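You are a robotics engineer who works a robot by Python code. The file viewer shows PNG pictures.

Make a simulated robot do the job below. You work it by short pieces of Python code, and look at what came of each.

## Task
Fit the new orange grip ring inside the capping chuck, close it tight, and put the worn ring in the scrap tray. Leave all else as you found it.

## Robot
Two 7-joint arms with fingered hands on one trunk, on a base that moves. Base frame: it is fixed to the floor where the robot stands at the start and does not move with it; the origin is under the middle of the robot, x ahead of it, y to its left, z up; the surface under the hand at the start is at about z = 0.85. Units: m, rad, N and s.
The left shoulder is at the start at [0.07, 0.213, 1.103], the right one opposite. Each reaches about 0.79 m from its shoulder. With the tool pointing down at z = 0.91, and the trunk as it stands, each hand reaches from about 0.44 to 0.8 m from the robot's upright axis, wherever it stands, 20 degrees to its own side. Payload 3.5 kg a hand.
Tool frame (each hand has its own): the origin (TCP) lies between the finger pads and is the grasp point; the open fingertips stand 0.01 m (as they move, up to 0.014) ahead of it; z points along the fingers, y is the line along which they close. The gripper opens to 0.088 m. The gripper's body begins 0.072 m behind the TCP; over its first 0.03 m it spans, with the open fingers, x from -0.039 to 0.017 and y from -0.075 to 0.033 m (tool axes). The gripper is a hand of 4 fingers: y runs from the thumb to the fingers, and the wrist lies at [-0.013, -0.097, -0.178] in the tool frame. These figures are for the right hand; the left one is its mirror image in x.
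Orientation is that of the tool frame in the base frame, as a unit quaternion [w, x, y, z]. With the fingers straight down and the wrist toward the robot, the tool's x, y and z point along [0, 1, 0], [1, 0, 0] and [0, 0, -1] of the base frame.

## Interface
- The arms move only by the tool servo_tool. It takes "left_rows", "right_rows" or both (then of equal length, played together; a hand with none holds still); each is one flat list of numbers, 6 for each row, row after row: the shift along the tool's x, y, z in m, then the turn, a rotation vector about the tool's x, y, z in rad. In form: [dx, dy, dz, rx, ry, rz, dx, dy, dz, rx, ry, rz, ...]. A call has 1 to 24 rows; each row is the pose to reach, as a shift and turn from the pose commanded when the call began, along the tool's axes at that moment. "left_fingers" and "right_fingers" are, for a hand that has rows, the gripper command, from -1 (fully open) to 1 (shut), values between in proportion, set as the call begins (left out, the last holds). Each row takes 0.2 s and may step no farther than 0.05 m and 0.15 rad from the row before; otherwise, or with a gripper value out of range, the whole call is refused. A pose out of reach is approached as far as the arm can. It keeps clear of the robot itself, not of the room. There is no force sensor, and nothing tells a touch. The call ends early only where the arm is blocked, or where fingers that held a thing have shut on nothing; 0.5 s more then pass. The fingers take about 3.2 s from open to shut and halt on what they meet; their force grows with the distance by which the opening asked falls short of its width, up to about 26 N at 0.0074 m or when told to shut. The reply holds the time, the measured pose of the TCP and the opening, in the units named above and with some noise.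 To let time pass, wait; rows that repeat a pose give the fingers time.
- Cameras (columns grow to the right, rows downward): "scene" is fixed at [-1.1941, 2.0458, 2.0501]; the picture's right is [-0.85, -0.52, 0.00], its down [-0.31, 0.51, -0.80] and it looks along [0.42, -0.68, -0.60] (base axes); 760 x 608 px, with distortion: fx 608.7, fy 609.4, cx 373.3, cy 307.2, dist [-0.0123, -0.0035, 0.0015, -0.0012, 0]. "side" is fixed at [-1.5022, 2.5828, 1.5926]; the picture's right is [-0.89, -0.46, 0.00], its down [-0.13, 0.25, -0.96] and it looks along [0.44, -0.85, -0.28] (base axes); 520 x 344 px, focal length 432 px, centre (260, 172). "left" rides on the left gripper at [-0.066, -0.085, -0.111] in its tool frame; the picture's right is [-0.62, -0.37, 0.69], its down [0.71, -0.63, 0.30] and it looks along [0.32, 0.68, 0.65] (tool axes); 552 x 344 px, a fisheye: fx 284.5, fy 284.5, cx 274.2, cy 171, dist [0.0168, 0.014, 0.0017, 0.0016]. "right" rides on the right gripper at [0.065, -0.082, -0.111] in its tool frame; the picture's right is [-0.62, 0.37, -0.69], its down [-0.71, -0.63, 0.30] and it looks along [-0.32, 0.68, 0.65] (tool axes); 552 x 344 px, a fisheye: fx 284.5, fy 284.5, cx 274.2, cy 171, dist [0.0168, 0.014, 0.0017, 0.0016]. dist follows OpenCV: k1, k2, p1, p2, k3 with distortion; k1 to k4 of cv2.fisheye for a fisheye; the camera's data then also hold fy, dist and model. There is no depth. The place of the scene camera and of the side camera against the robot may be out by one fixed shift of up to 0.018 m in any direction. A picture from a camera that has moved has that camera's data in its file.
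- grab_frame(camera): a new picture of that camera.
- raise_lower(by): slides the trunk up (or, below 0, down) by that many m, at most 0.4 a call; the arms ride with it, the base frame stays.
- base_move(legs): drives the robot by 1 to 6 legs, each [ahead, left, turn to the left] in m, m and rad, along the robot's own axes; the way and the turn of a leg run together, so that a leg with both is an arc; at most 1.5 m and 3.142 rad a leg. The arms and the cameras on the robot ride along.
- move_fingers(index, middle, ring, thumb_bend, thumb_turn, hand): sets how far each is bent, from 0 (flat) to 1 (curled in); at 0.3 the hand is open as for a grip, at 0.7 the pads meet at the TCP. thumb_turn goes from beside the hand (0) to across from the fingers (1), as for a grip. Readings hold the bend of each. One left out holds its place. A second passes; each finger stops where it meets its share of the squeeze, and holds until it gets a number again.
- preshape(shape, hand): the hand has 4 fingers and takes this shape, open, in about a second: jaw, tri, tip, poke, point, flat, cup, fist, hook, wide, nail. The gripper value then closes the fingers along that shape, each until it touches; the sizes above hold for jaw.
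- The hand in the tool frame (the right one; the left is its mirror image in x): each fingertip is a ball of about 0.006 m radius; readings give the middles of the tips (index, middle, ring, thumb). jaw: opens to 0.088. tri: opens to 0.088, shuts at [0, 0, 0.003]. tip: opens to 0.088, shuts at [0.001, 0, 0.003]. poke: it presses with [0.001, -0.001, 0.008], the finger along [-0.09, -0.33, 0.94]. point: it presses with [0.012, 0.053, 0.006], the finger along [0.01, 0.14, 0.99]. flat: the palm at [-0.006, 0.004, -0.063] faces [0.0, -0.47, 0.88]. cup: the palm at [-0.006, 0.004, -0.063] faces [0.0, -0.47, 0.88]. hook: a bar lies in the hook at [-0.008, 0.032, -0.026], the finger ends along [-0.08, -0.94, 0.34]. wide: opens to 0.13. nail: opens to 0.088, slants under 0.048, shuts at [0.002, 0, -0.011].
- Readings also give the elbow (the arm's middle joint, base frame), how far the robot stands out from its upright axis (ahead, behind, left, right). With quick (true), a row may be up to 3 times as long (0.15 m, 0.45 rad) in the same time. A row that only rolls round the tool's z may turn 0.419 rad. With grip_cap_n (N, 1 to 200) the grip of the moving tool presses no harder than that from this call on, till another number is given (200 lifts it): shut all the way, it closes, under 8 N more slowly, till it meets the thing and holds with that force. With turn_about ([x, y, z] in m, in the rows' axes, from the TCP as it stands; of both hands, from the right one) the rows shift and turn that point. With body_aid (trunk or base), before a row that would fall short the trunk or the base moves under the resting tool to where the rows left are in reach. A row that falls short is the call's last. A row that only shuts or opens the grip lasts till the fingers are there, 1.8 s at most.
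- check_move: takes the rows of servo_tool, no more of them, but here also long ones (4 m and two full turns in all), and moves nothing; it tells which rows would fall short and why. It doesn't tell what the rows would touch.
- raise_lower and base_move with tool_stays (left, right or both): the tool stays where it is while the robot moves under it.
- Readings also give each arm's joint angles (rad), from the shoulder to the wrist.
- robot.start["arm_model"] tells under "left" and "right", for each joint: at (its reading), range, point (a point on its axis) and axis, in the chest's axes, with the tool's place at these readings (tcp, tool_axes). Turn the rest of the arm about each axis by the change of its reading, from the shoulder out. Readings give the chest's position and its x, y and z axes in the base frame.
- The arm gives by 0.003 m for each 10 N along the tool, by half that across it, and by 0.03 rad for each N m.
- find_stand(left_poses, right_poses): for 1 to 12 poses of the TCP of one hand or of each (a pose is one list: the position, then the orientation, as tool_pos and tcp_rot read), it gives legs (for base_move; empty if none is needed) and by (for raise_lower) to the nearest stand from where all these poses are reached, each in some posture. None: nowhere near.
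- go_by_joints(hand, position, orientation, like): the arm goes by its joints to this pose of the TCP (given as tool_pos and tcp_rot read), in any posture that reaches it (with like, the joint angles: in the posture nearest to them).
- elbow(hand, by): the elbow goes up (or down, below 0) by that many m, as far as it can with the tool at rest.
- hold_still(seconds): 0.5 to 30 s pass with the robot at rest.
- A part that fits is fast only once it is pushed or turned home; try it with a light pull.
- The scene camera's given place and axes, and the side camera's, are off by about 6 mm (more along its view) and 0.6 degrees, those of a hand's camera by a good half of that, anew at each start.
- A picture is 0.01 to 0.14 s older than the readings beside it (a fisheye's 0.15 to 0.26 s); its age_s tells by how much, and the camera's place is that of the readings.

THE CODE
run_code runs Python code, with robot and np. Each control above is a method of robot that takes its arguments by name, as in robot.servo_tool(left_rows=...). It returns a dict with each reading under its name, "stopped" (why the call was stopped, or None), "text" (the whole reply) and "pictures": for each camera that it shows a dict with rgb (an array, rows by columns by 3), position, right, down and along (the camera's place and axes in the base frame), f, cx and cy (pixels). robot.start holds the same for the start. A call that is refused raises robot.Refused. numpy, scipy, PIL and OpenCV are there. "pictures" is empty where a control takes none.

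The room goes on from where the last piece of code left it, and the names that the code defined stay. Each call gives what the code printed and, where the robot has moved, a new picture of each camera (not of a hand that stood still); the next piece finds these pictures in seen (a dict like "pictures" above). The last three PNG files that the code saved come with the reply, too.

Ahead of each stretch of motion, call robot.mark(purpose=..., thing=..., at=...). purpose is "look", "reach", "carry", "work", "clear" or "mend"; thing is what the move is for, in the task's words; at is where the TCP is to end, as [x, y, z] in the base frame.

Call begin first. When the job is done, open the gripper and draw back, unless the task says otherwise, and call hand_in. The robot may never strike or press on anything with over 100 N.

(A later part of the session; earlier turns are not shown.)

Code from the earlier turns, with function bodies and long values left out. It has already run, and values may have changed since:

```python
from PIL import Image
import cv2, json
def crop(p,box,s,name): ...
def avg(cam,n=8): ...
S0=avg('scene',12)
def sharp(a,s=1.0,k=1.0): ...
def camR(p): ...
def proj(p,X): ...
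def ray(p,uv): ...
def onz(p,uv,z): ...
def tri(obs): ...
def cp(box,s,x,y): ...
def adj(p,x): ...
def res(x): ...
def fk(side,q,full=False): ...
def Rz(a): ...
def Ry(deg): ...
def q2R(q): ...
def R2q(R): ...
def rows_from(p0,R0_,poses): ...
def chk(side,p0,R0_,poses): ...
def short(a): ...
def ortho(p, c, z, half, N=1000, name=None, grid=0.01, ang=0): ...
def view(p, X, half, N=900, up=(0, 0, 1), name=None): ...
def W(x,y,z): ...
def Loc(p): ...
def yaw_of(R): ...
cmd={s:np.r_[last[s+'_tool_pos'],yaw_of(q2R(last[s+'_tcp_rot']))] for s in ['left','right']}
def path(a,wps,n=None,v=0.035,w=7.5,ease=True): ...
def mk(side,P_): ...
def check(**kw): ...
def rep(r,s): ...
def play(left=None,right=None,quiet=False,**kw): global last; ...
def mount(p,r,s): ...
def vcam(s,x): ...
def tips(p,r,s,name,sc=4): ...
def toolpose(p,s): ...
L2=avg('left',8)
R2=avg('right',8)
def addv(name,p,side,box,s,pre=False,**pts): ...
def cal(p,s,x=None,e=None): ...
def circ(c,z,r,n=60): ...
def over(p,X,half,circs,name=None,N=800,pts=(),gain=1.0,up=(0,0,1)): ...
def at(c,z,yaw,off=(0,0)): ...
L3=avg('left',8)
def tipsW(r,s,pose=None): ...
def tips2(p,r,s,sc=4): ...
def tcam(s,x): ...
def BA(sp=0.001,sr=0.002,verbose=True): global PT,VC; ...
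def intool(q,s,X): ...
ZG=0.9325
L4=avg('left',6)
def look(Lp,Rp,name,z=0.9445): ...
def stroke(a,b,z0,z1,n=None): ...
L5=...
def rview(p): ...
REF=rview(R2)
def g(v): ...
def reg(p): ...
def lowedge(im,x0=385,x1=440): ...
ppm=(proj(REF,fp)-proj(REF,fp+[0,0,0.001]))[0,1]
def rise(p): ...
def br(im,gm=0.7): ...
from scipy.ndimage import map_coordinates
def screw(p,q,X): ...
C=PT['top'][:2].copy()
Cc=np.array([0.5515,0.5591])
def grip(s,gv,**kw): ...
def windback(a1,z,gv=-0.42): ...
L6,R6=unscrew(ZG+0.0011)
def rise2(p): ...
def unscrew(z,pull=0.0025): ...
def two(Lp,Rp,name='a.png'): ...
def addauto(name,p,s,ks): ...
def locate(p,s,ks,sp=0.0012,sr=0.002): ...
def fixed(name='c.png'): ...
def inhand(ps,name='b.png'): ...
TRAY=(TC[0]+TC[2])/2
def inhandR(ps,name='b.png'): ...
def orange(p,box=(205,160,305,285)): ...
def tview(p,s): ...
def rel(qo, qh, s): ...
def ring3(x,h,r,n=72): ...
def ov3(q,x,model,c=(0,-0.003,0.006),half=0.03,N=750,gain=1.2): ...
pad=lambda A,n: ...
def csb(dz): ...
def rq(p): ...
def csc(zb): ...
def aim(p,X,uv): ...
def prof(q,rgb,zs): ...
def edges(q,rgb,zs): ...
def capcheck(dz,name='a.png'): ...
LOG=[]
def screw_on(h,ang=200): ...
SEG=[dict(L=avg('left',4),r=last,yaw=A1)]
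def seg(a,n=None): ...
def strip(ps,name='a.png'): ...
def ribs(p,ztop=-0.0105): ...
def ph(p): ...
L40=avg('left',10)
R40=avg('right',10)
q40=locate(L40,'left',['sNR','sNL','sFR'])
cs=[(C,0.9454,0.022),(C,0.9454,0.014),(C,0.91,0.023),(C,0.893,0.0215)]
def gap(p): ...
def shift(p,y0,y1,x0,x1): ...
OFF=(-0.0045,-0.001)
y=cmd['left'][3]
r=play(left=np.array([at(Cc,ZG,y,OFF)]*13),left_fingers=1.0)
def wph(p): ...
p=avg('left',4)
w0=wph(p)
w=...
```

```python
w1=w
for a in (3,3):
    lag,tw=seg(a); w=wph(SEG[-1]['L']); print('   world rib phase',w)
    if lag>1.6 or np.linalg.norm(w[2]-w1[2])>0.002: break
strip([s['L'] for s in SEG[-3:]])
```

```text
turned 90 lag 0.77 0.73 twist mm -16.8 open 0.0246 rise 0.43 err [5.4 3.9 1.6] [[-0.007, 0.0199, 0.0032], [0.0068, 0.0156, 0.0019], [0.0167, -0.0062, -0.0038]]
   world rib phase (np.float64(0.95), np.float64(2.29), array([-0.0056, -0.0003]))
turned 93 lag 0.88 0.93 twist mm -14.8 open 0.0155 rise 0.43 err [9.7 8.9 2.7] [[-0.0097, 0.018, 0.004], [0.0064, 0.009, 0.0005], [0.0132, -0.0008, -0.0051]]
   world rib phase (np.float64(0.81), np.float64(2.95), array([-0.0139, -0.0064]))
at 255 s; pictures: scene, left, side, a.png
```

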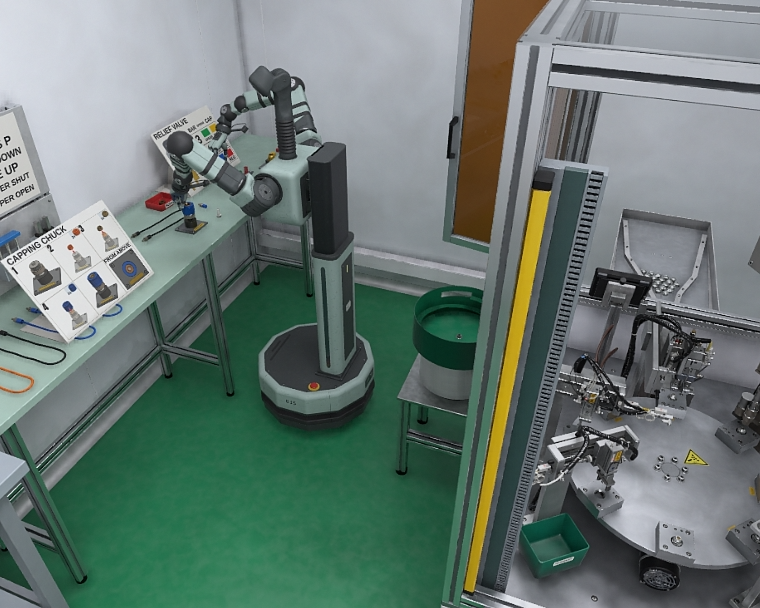

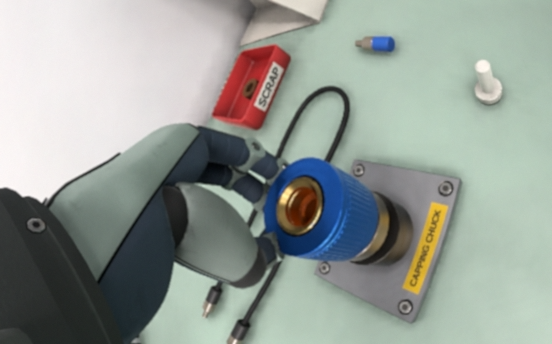

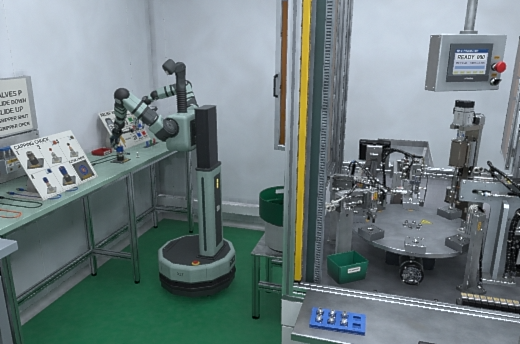

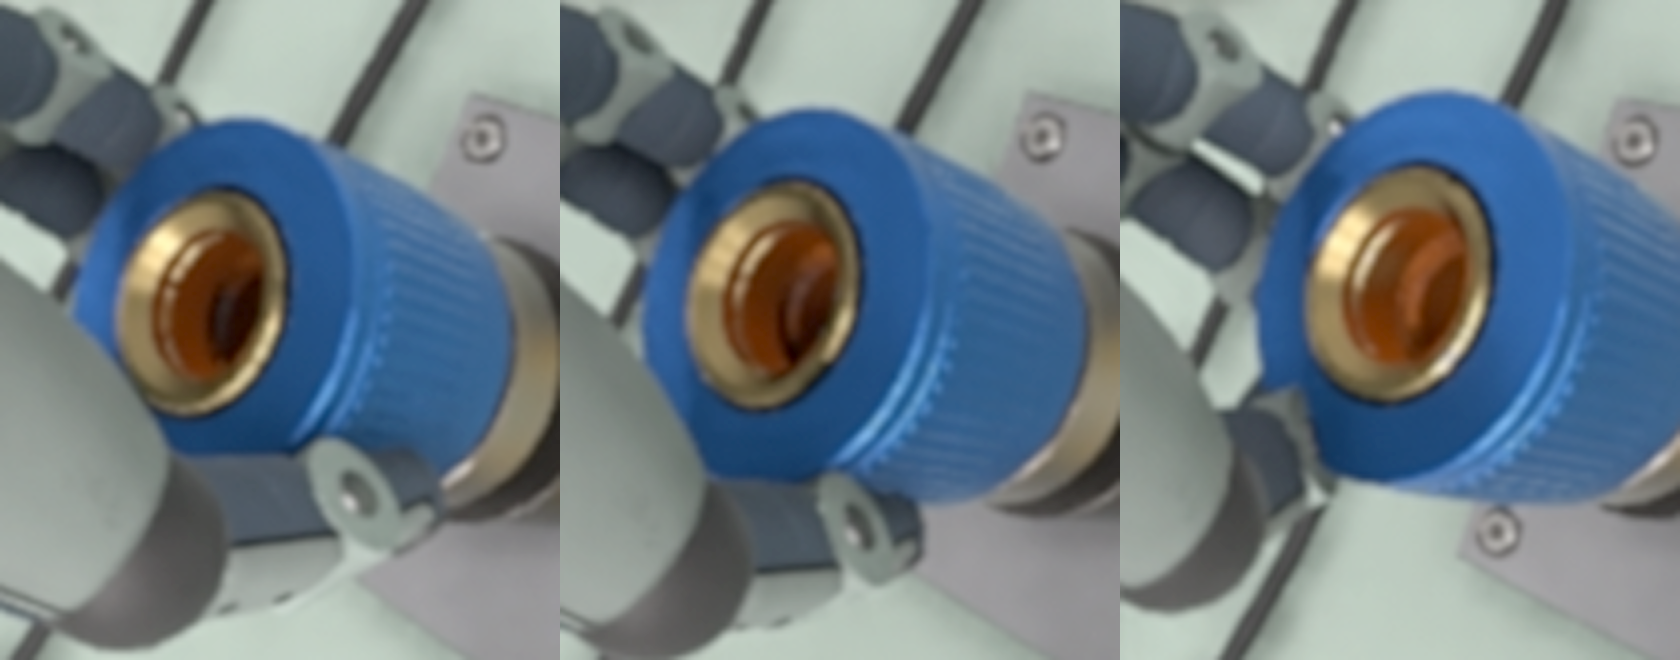

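```python
robot.mark(purpose='clear',thing='blue cap of the capping chuck',at=[0.47,0.66,1.07])
t=cmd['left'].copy(); Rt=Ry(t[3])
first=np.array([t+np.r_[Rt@d,0] for d in ([0.014,0.006,0],[0.024,0.008,-0.003],[0.031,0.008,-0.014],[0.034,0.006,-0.034])])
P_=np.vstack([first,path(first[-1],[[0.55,0.61,1.01,t[3]],[0.47,0.66,1.07,t[3]]],v=0.026)])
ck=check(left=P_); print(len(P_),ck)
r=play(left=P_,right=np.array([cmd['right']]*len(P_)),left_fingers=-1.0,right_fingers=-1.0); print(r['text'])
```

```text
12 ['every row is in reach']
left t 258.9 pos [0.469  0.6604 1.0705] err mm [-1.   0.4  0.5] rot err(world) deg [-0.16  0.03  0.31] yaw -21.9 open 0.0873 stopped None
right t 258.9 pos [0.6057 0.29   1.0211] err mm [-2.  -0.1  1.1] rot err(world) deg [ 0.    0.23 -0.26] yaw 88.9 open 0.0861 stopped None
t: 258.9
left_tool_pos: [0.469, 0.6604, 1.0705]
left_tcp_rot: [0.001, 0.827, 0.562, -0.001]
left_opening: 0.0873
left_shape: tri
left_bend: [0.3, 0.3, 0.95, 0.28, 0.97]
left_fingertips: [[-0.0064, 0.0502, 0.0015], [0.007, 0.0504, 0.0033], [0.021, -0.0063, -0.0469], [0.0002, -0.05, 0.0007]]
left_joint angles: [2.967, 0.932, 0.686, 2.222, 0.838, -0.389, -0.808]
left_elbow: [0.1414, 0.8408, 1.2867]
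right_tool_pos: [0.6057, 0.29, 1.0211]
right_tcp_rot: [-0.002, 0.012, 1.0, 0.0]
right_opening: 0.0861
right_shape: tri
right_bend: [0.3, 0.3, 0.95, 0.29, 0.97]
right_fingertips: [[0.0081, 0.0485, 0.0016], [-0.007, 0.0504, 0.0035], [-0.0213, -0.0059, -0.0455], [0.0005, -0.0499, 0.0012]]
right_joint angles: [2.63, 0.674, 0.422, 1.77, 0.225, -0.848, -1.506]
right_elbow: [0.3778, 0.047, 1.2968]
left joints allow a turn about the tool's z of: [3.142, -2.618]
right joints allow a turn about the tool's z of: [3.142, -2.618]
trunk travel left (down, up): [-0.666, 0.174]
robot x, y, heading: [0.101, 0.3887, 0.193]
stands out: [0.521, 0.265, 0.515, 0.464]
chest position: [0.103, 0.3864, 1.1019]
chest axes: [[0.9819, 0.1892, -0.0025], [-0.1892, 0.9819, -0.0001], [0.0024, 0.0006, 1.0]]
at 259 s; pictures: scene, right, left, side
```

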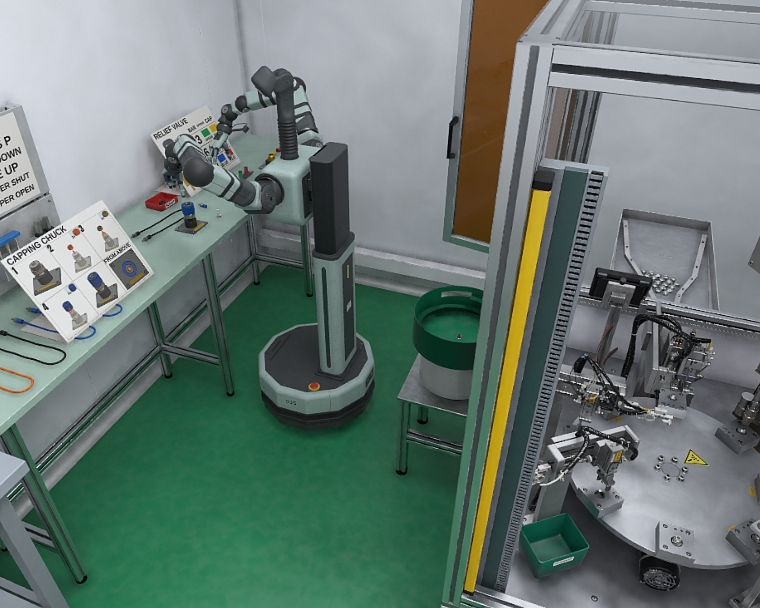

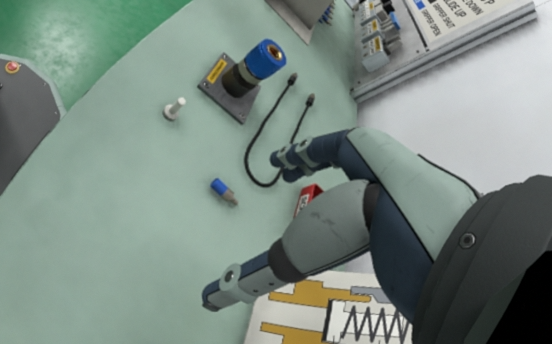

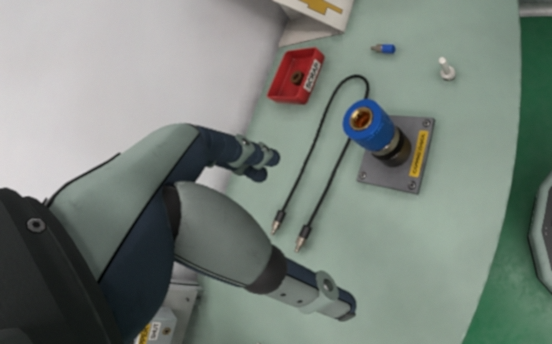

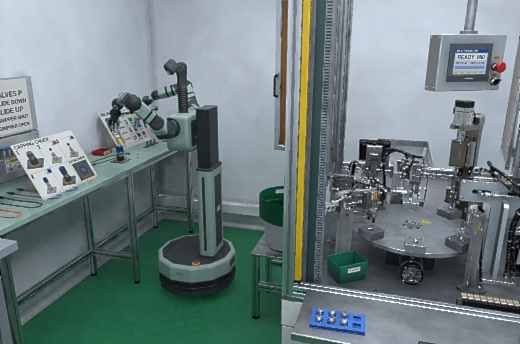

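```python
L50=avg('left',8); R50=avg('right',8); S50=avg('scene',10)
print('rise',rise(R50),rise2(R50),shift(R50,135,270,330,460),reg(R50)[1])
q=cal(L50,'left')
Image.fromarray(np.hstack([over(q,[*C,0.91],0.07,[],gain=1.2)['im'],over(q,[*TRAY[:2],0.86],0.08,[],gain=1.2)['im']])).save('a.png')
Image.fromarray(br(np.hstack([cv2.resize(reg(p)[0][100:550,250:550],None,fx=2,fy=2,interpolation=cv2.INTER_CUBIC) for p in (R2,R50)]))).save('b.png')
Image.fromarray(np.vstack([cv2.resize(p['rgb'][125:265,90:330],None,fx=4.5,fy=4.5,interpolation=cv2.INTER_CUBIC) for p in (S0,S50)])).save('c.png')
```

```text
rise 0.56 [-0.   0.1  0.1  0.4  0.7  0.7  0.5] [-0.23  0.42 -0.48  0.55] [  7.7728 -11.8927]
at 259 s; pictures: a.png, b.png, c.png
```

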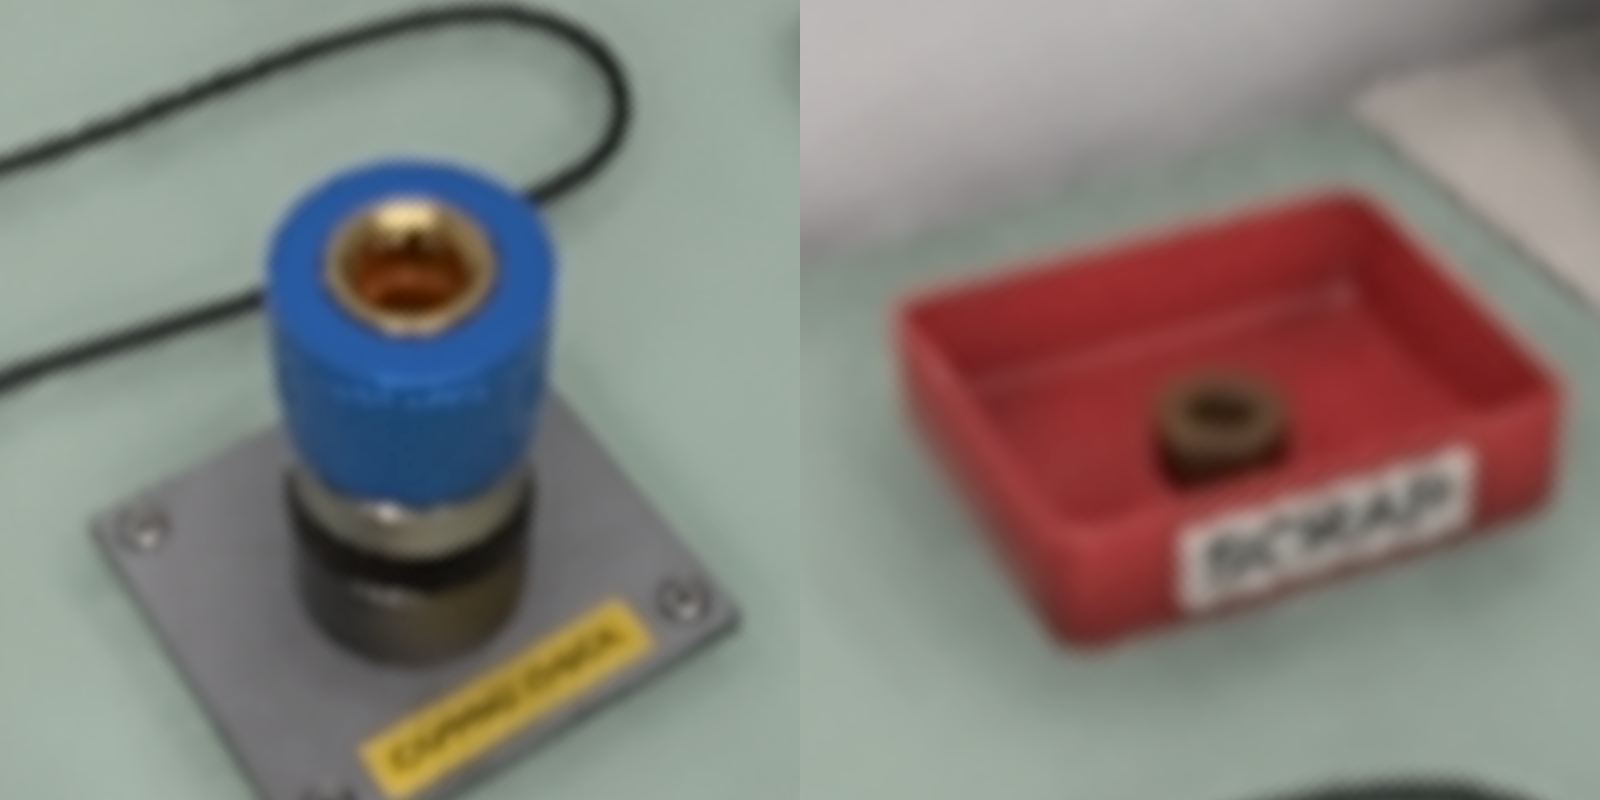

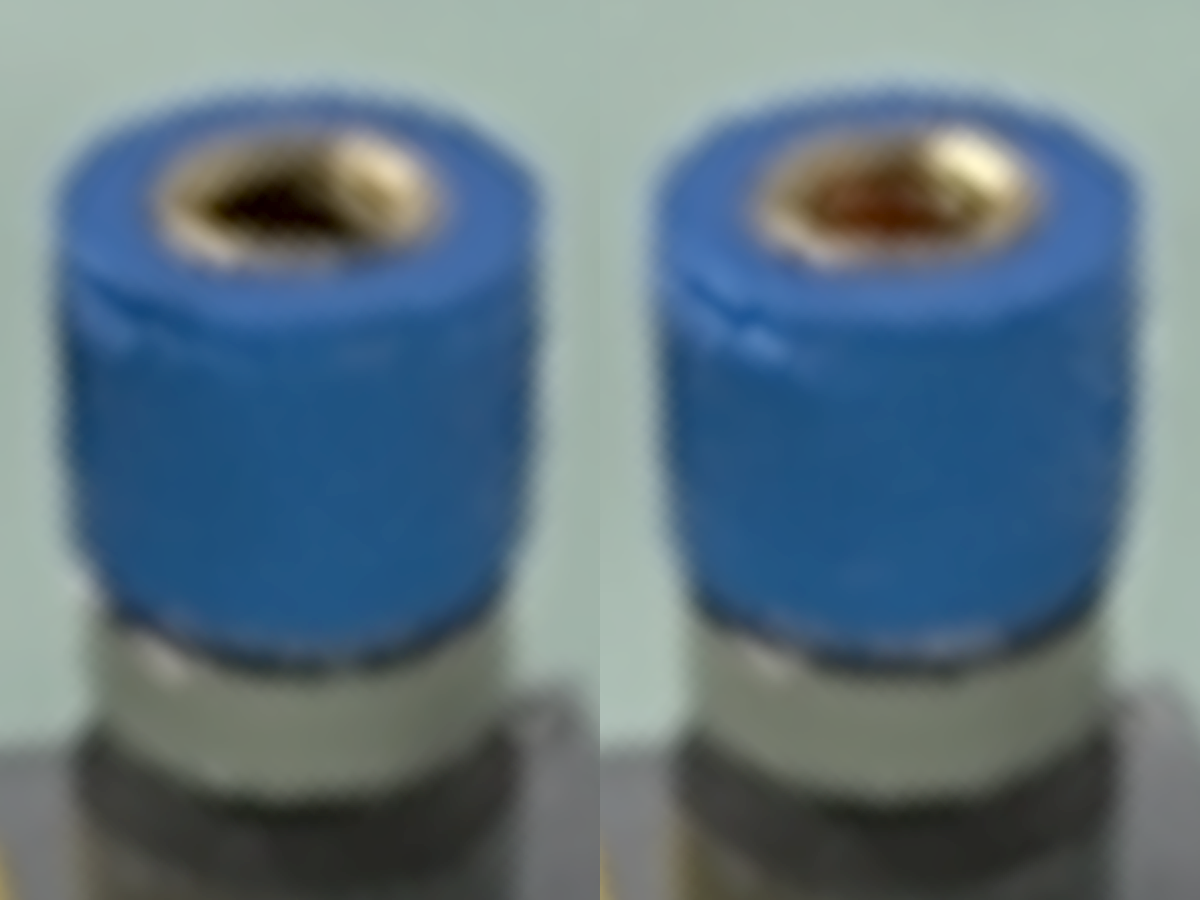

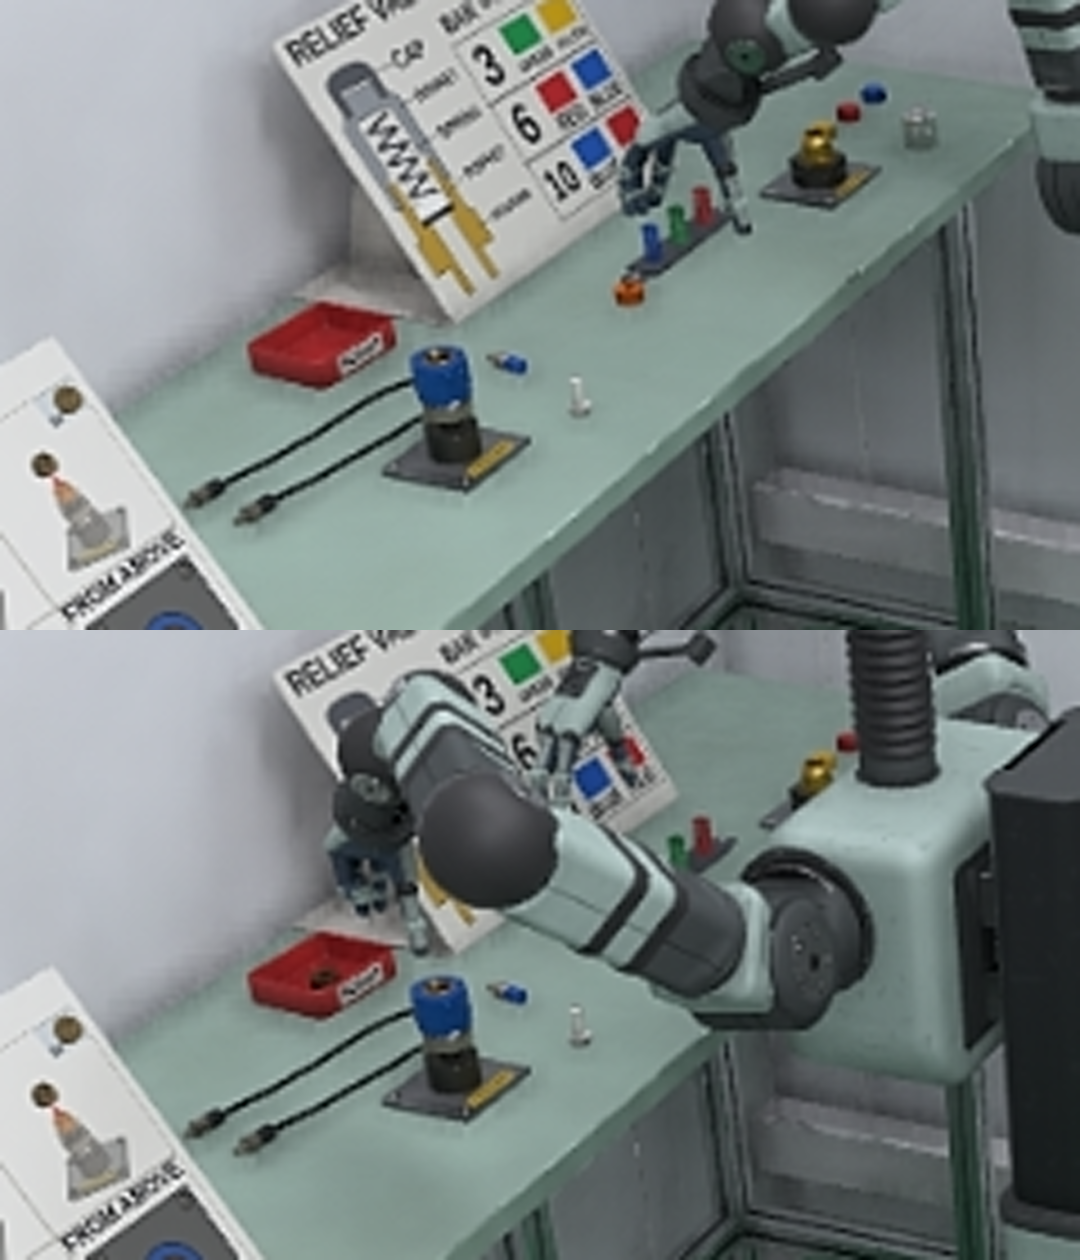

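```python
def unroll(p):
    q=locate(p,'left',['sNL','sFL'],sp=0.003,sr=0.0015); Y=p['rgb'].astype(float)@[0.3,0.59,0.11]
    d=q['position'][:2]-C; a=np.arctan2(d[1],d[0])+np.radians(np.arange(-25,15,1.)); z=np.arange(0.875,0.975,0.00005)
    X=np.stack([np.c_[np.tile(C+0.022*np.array([np.cos(t),np.sin(t)]),(len(z),1)),z] for t in a])
    return z,np.log(map_coordinates(Y,proj(q,X.reshape(-1,3))[:,::-1].T,order=3).reshape(len(a),-1).mean(0)+8)
def lagz(A,B,z,z0,z1):
    m=(z>z0)&(z<z1); gA=np.gradient(A); gB=np.gradient(B); ds=np.arange(-0.003,0.0045,0.00002)
    return ds[np.argmax([np.corrcoef(gA[m],np.interp(z[m]+d,z,gB))[0,1] for d in ds])]*1e3
z,A=unroll(L3)
for n,p in [('orig L4',L4),('in5',LOG[-3]['L']),('in6',LOG[-2]['L']),('in7',LOG[-1]['L'])]:
    z,B=unroll(p); b=lagz(A,B,z,0.889,0.896)
    print(n,'cap shoulder',round(lagz(A,B,z,0.938,0.947)-b,2),'cap foot',round(lagz(A,B,z,0.904,0.912)-b,2),'brass rim',round(lagz(A,B,z,0.950,0.958)-b,2))
```

```text
locate [-0.   0.1  0.5  0.5 -0.6 -1.2] [-0.2  0.   0.2 -0. ]
locate [-0.1  0.2  0.7 -0.1 -0.8 -0.6] [-0.3  0.   0.3  0. ]
orig L4 cap shoulder -0.14 cap foot -0.08 brass rim -0.04
locate [-0.1  0.3  0.9  0.2 -0.9 -1.6] [-0.4  0.   0.4 -0. ]
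in5 cap shoulder 1.82 cap foot 0.64 brass rim -0.08
locate [-0.3  1.8  5.6 -2.5 -0.4 -1.9] [-2.4  0.1  2.2  0.1]
in6 cap shoulder 0.72 cap foot 0.4 brass rim -1.42
locate [-0.   0.5  1.6  0.2  0.9 -0.9] [-0.7  0.   0.6  0. ]
in7 cap shoulder 0.16 cap foot 0.02 brass rim -0.64
at 259 s; pictures: none, as the robot has not moved
```

Request:
hand_in()

```text
Handed in.
```

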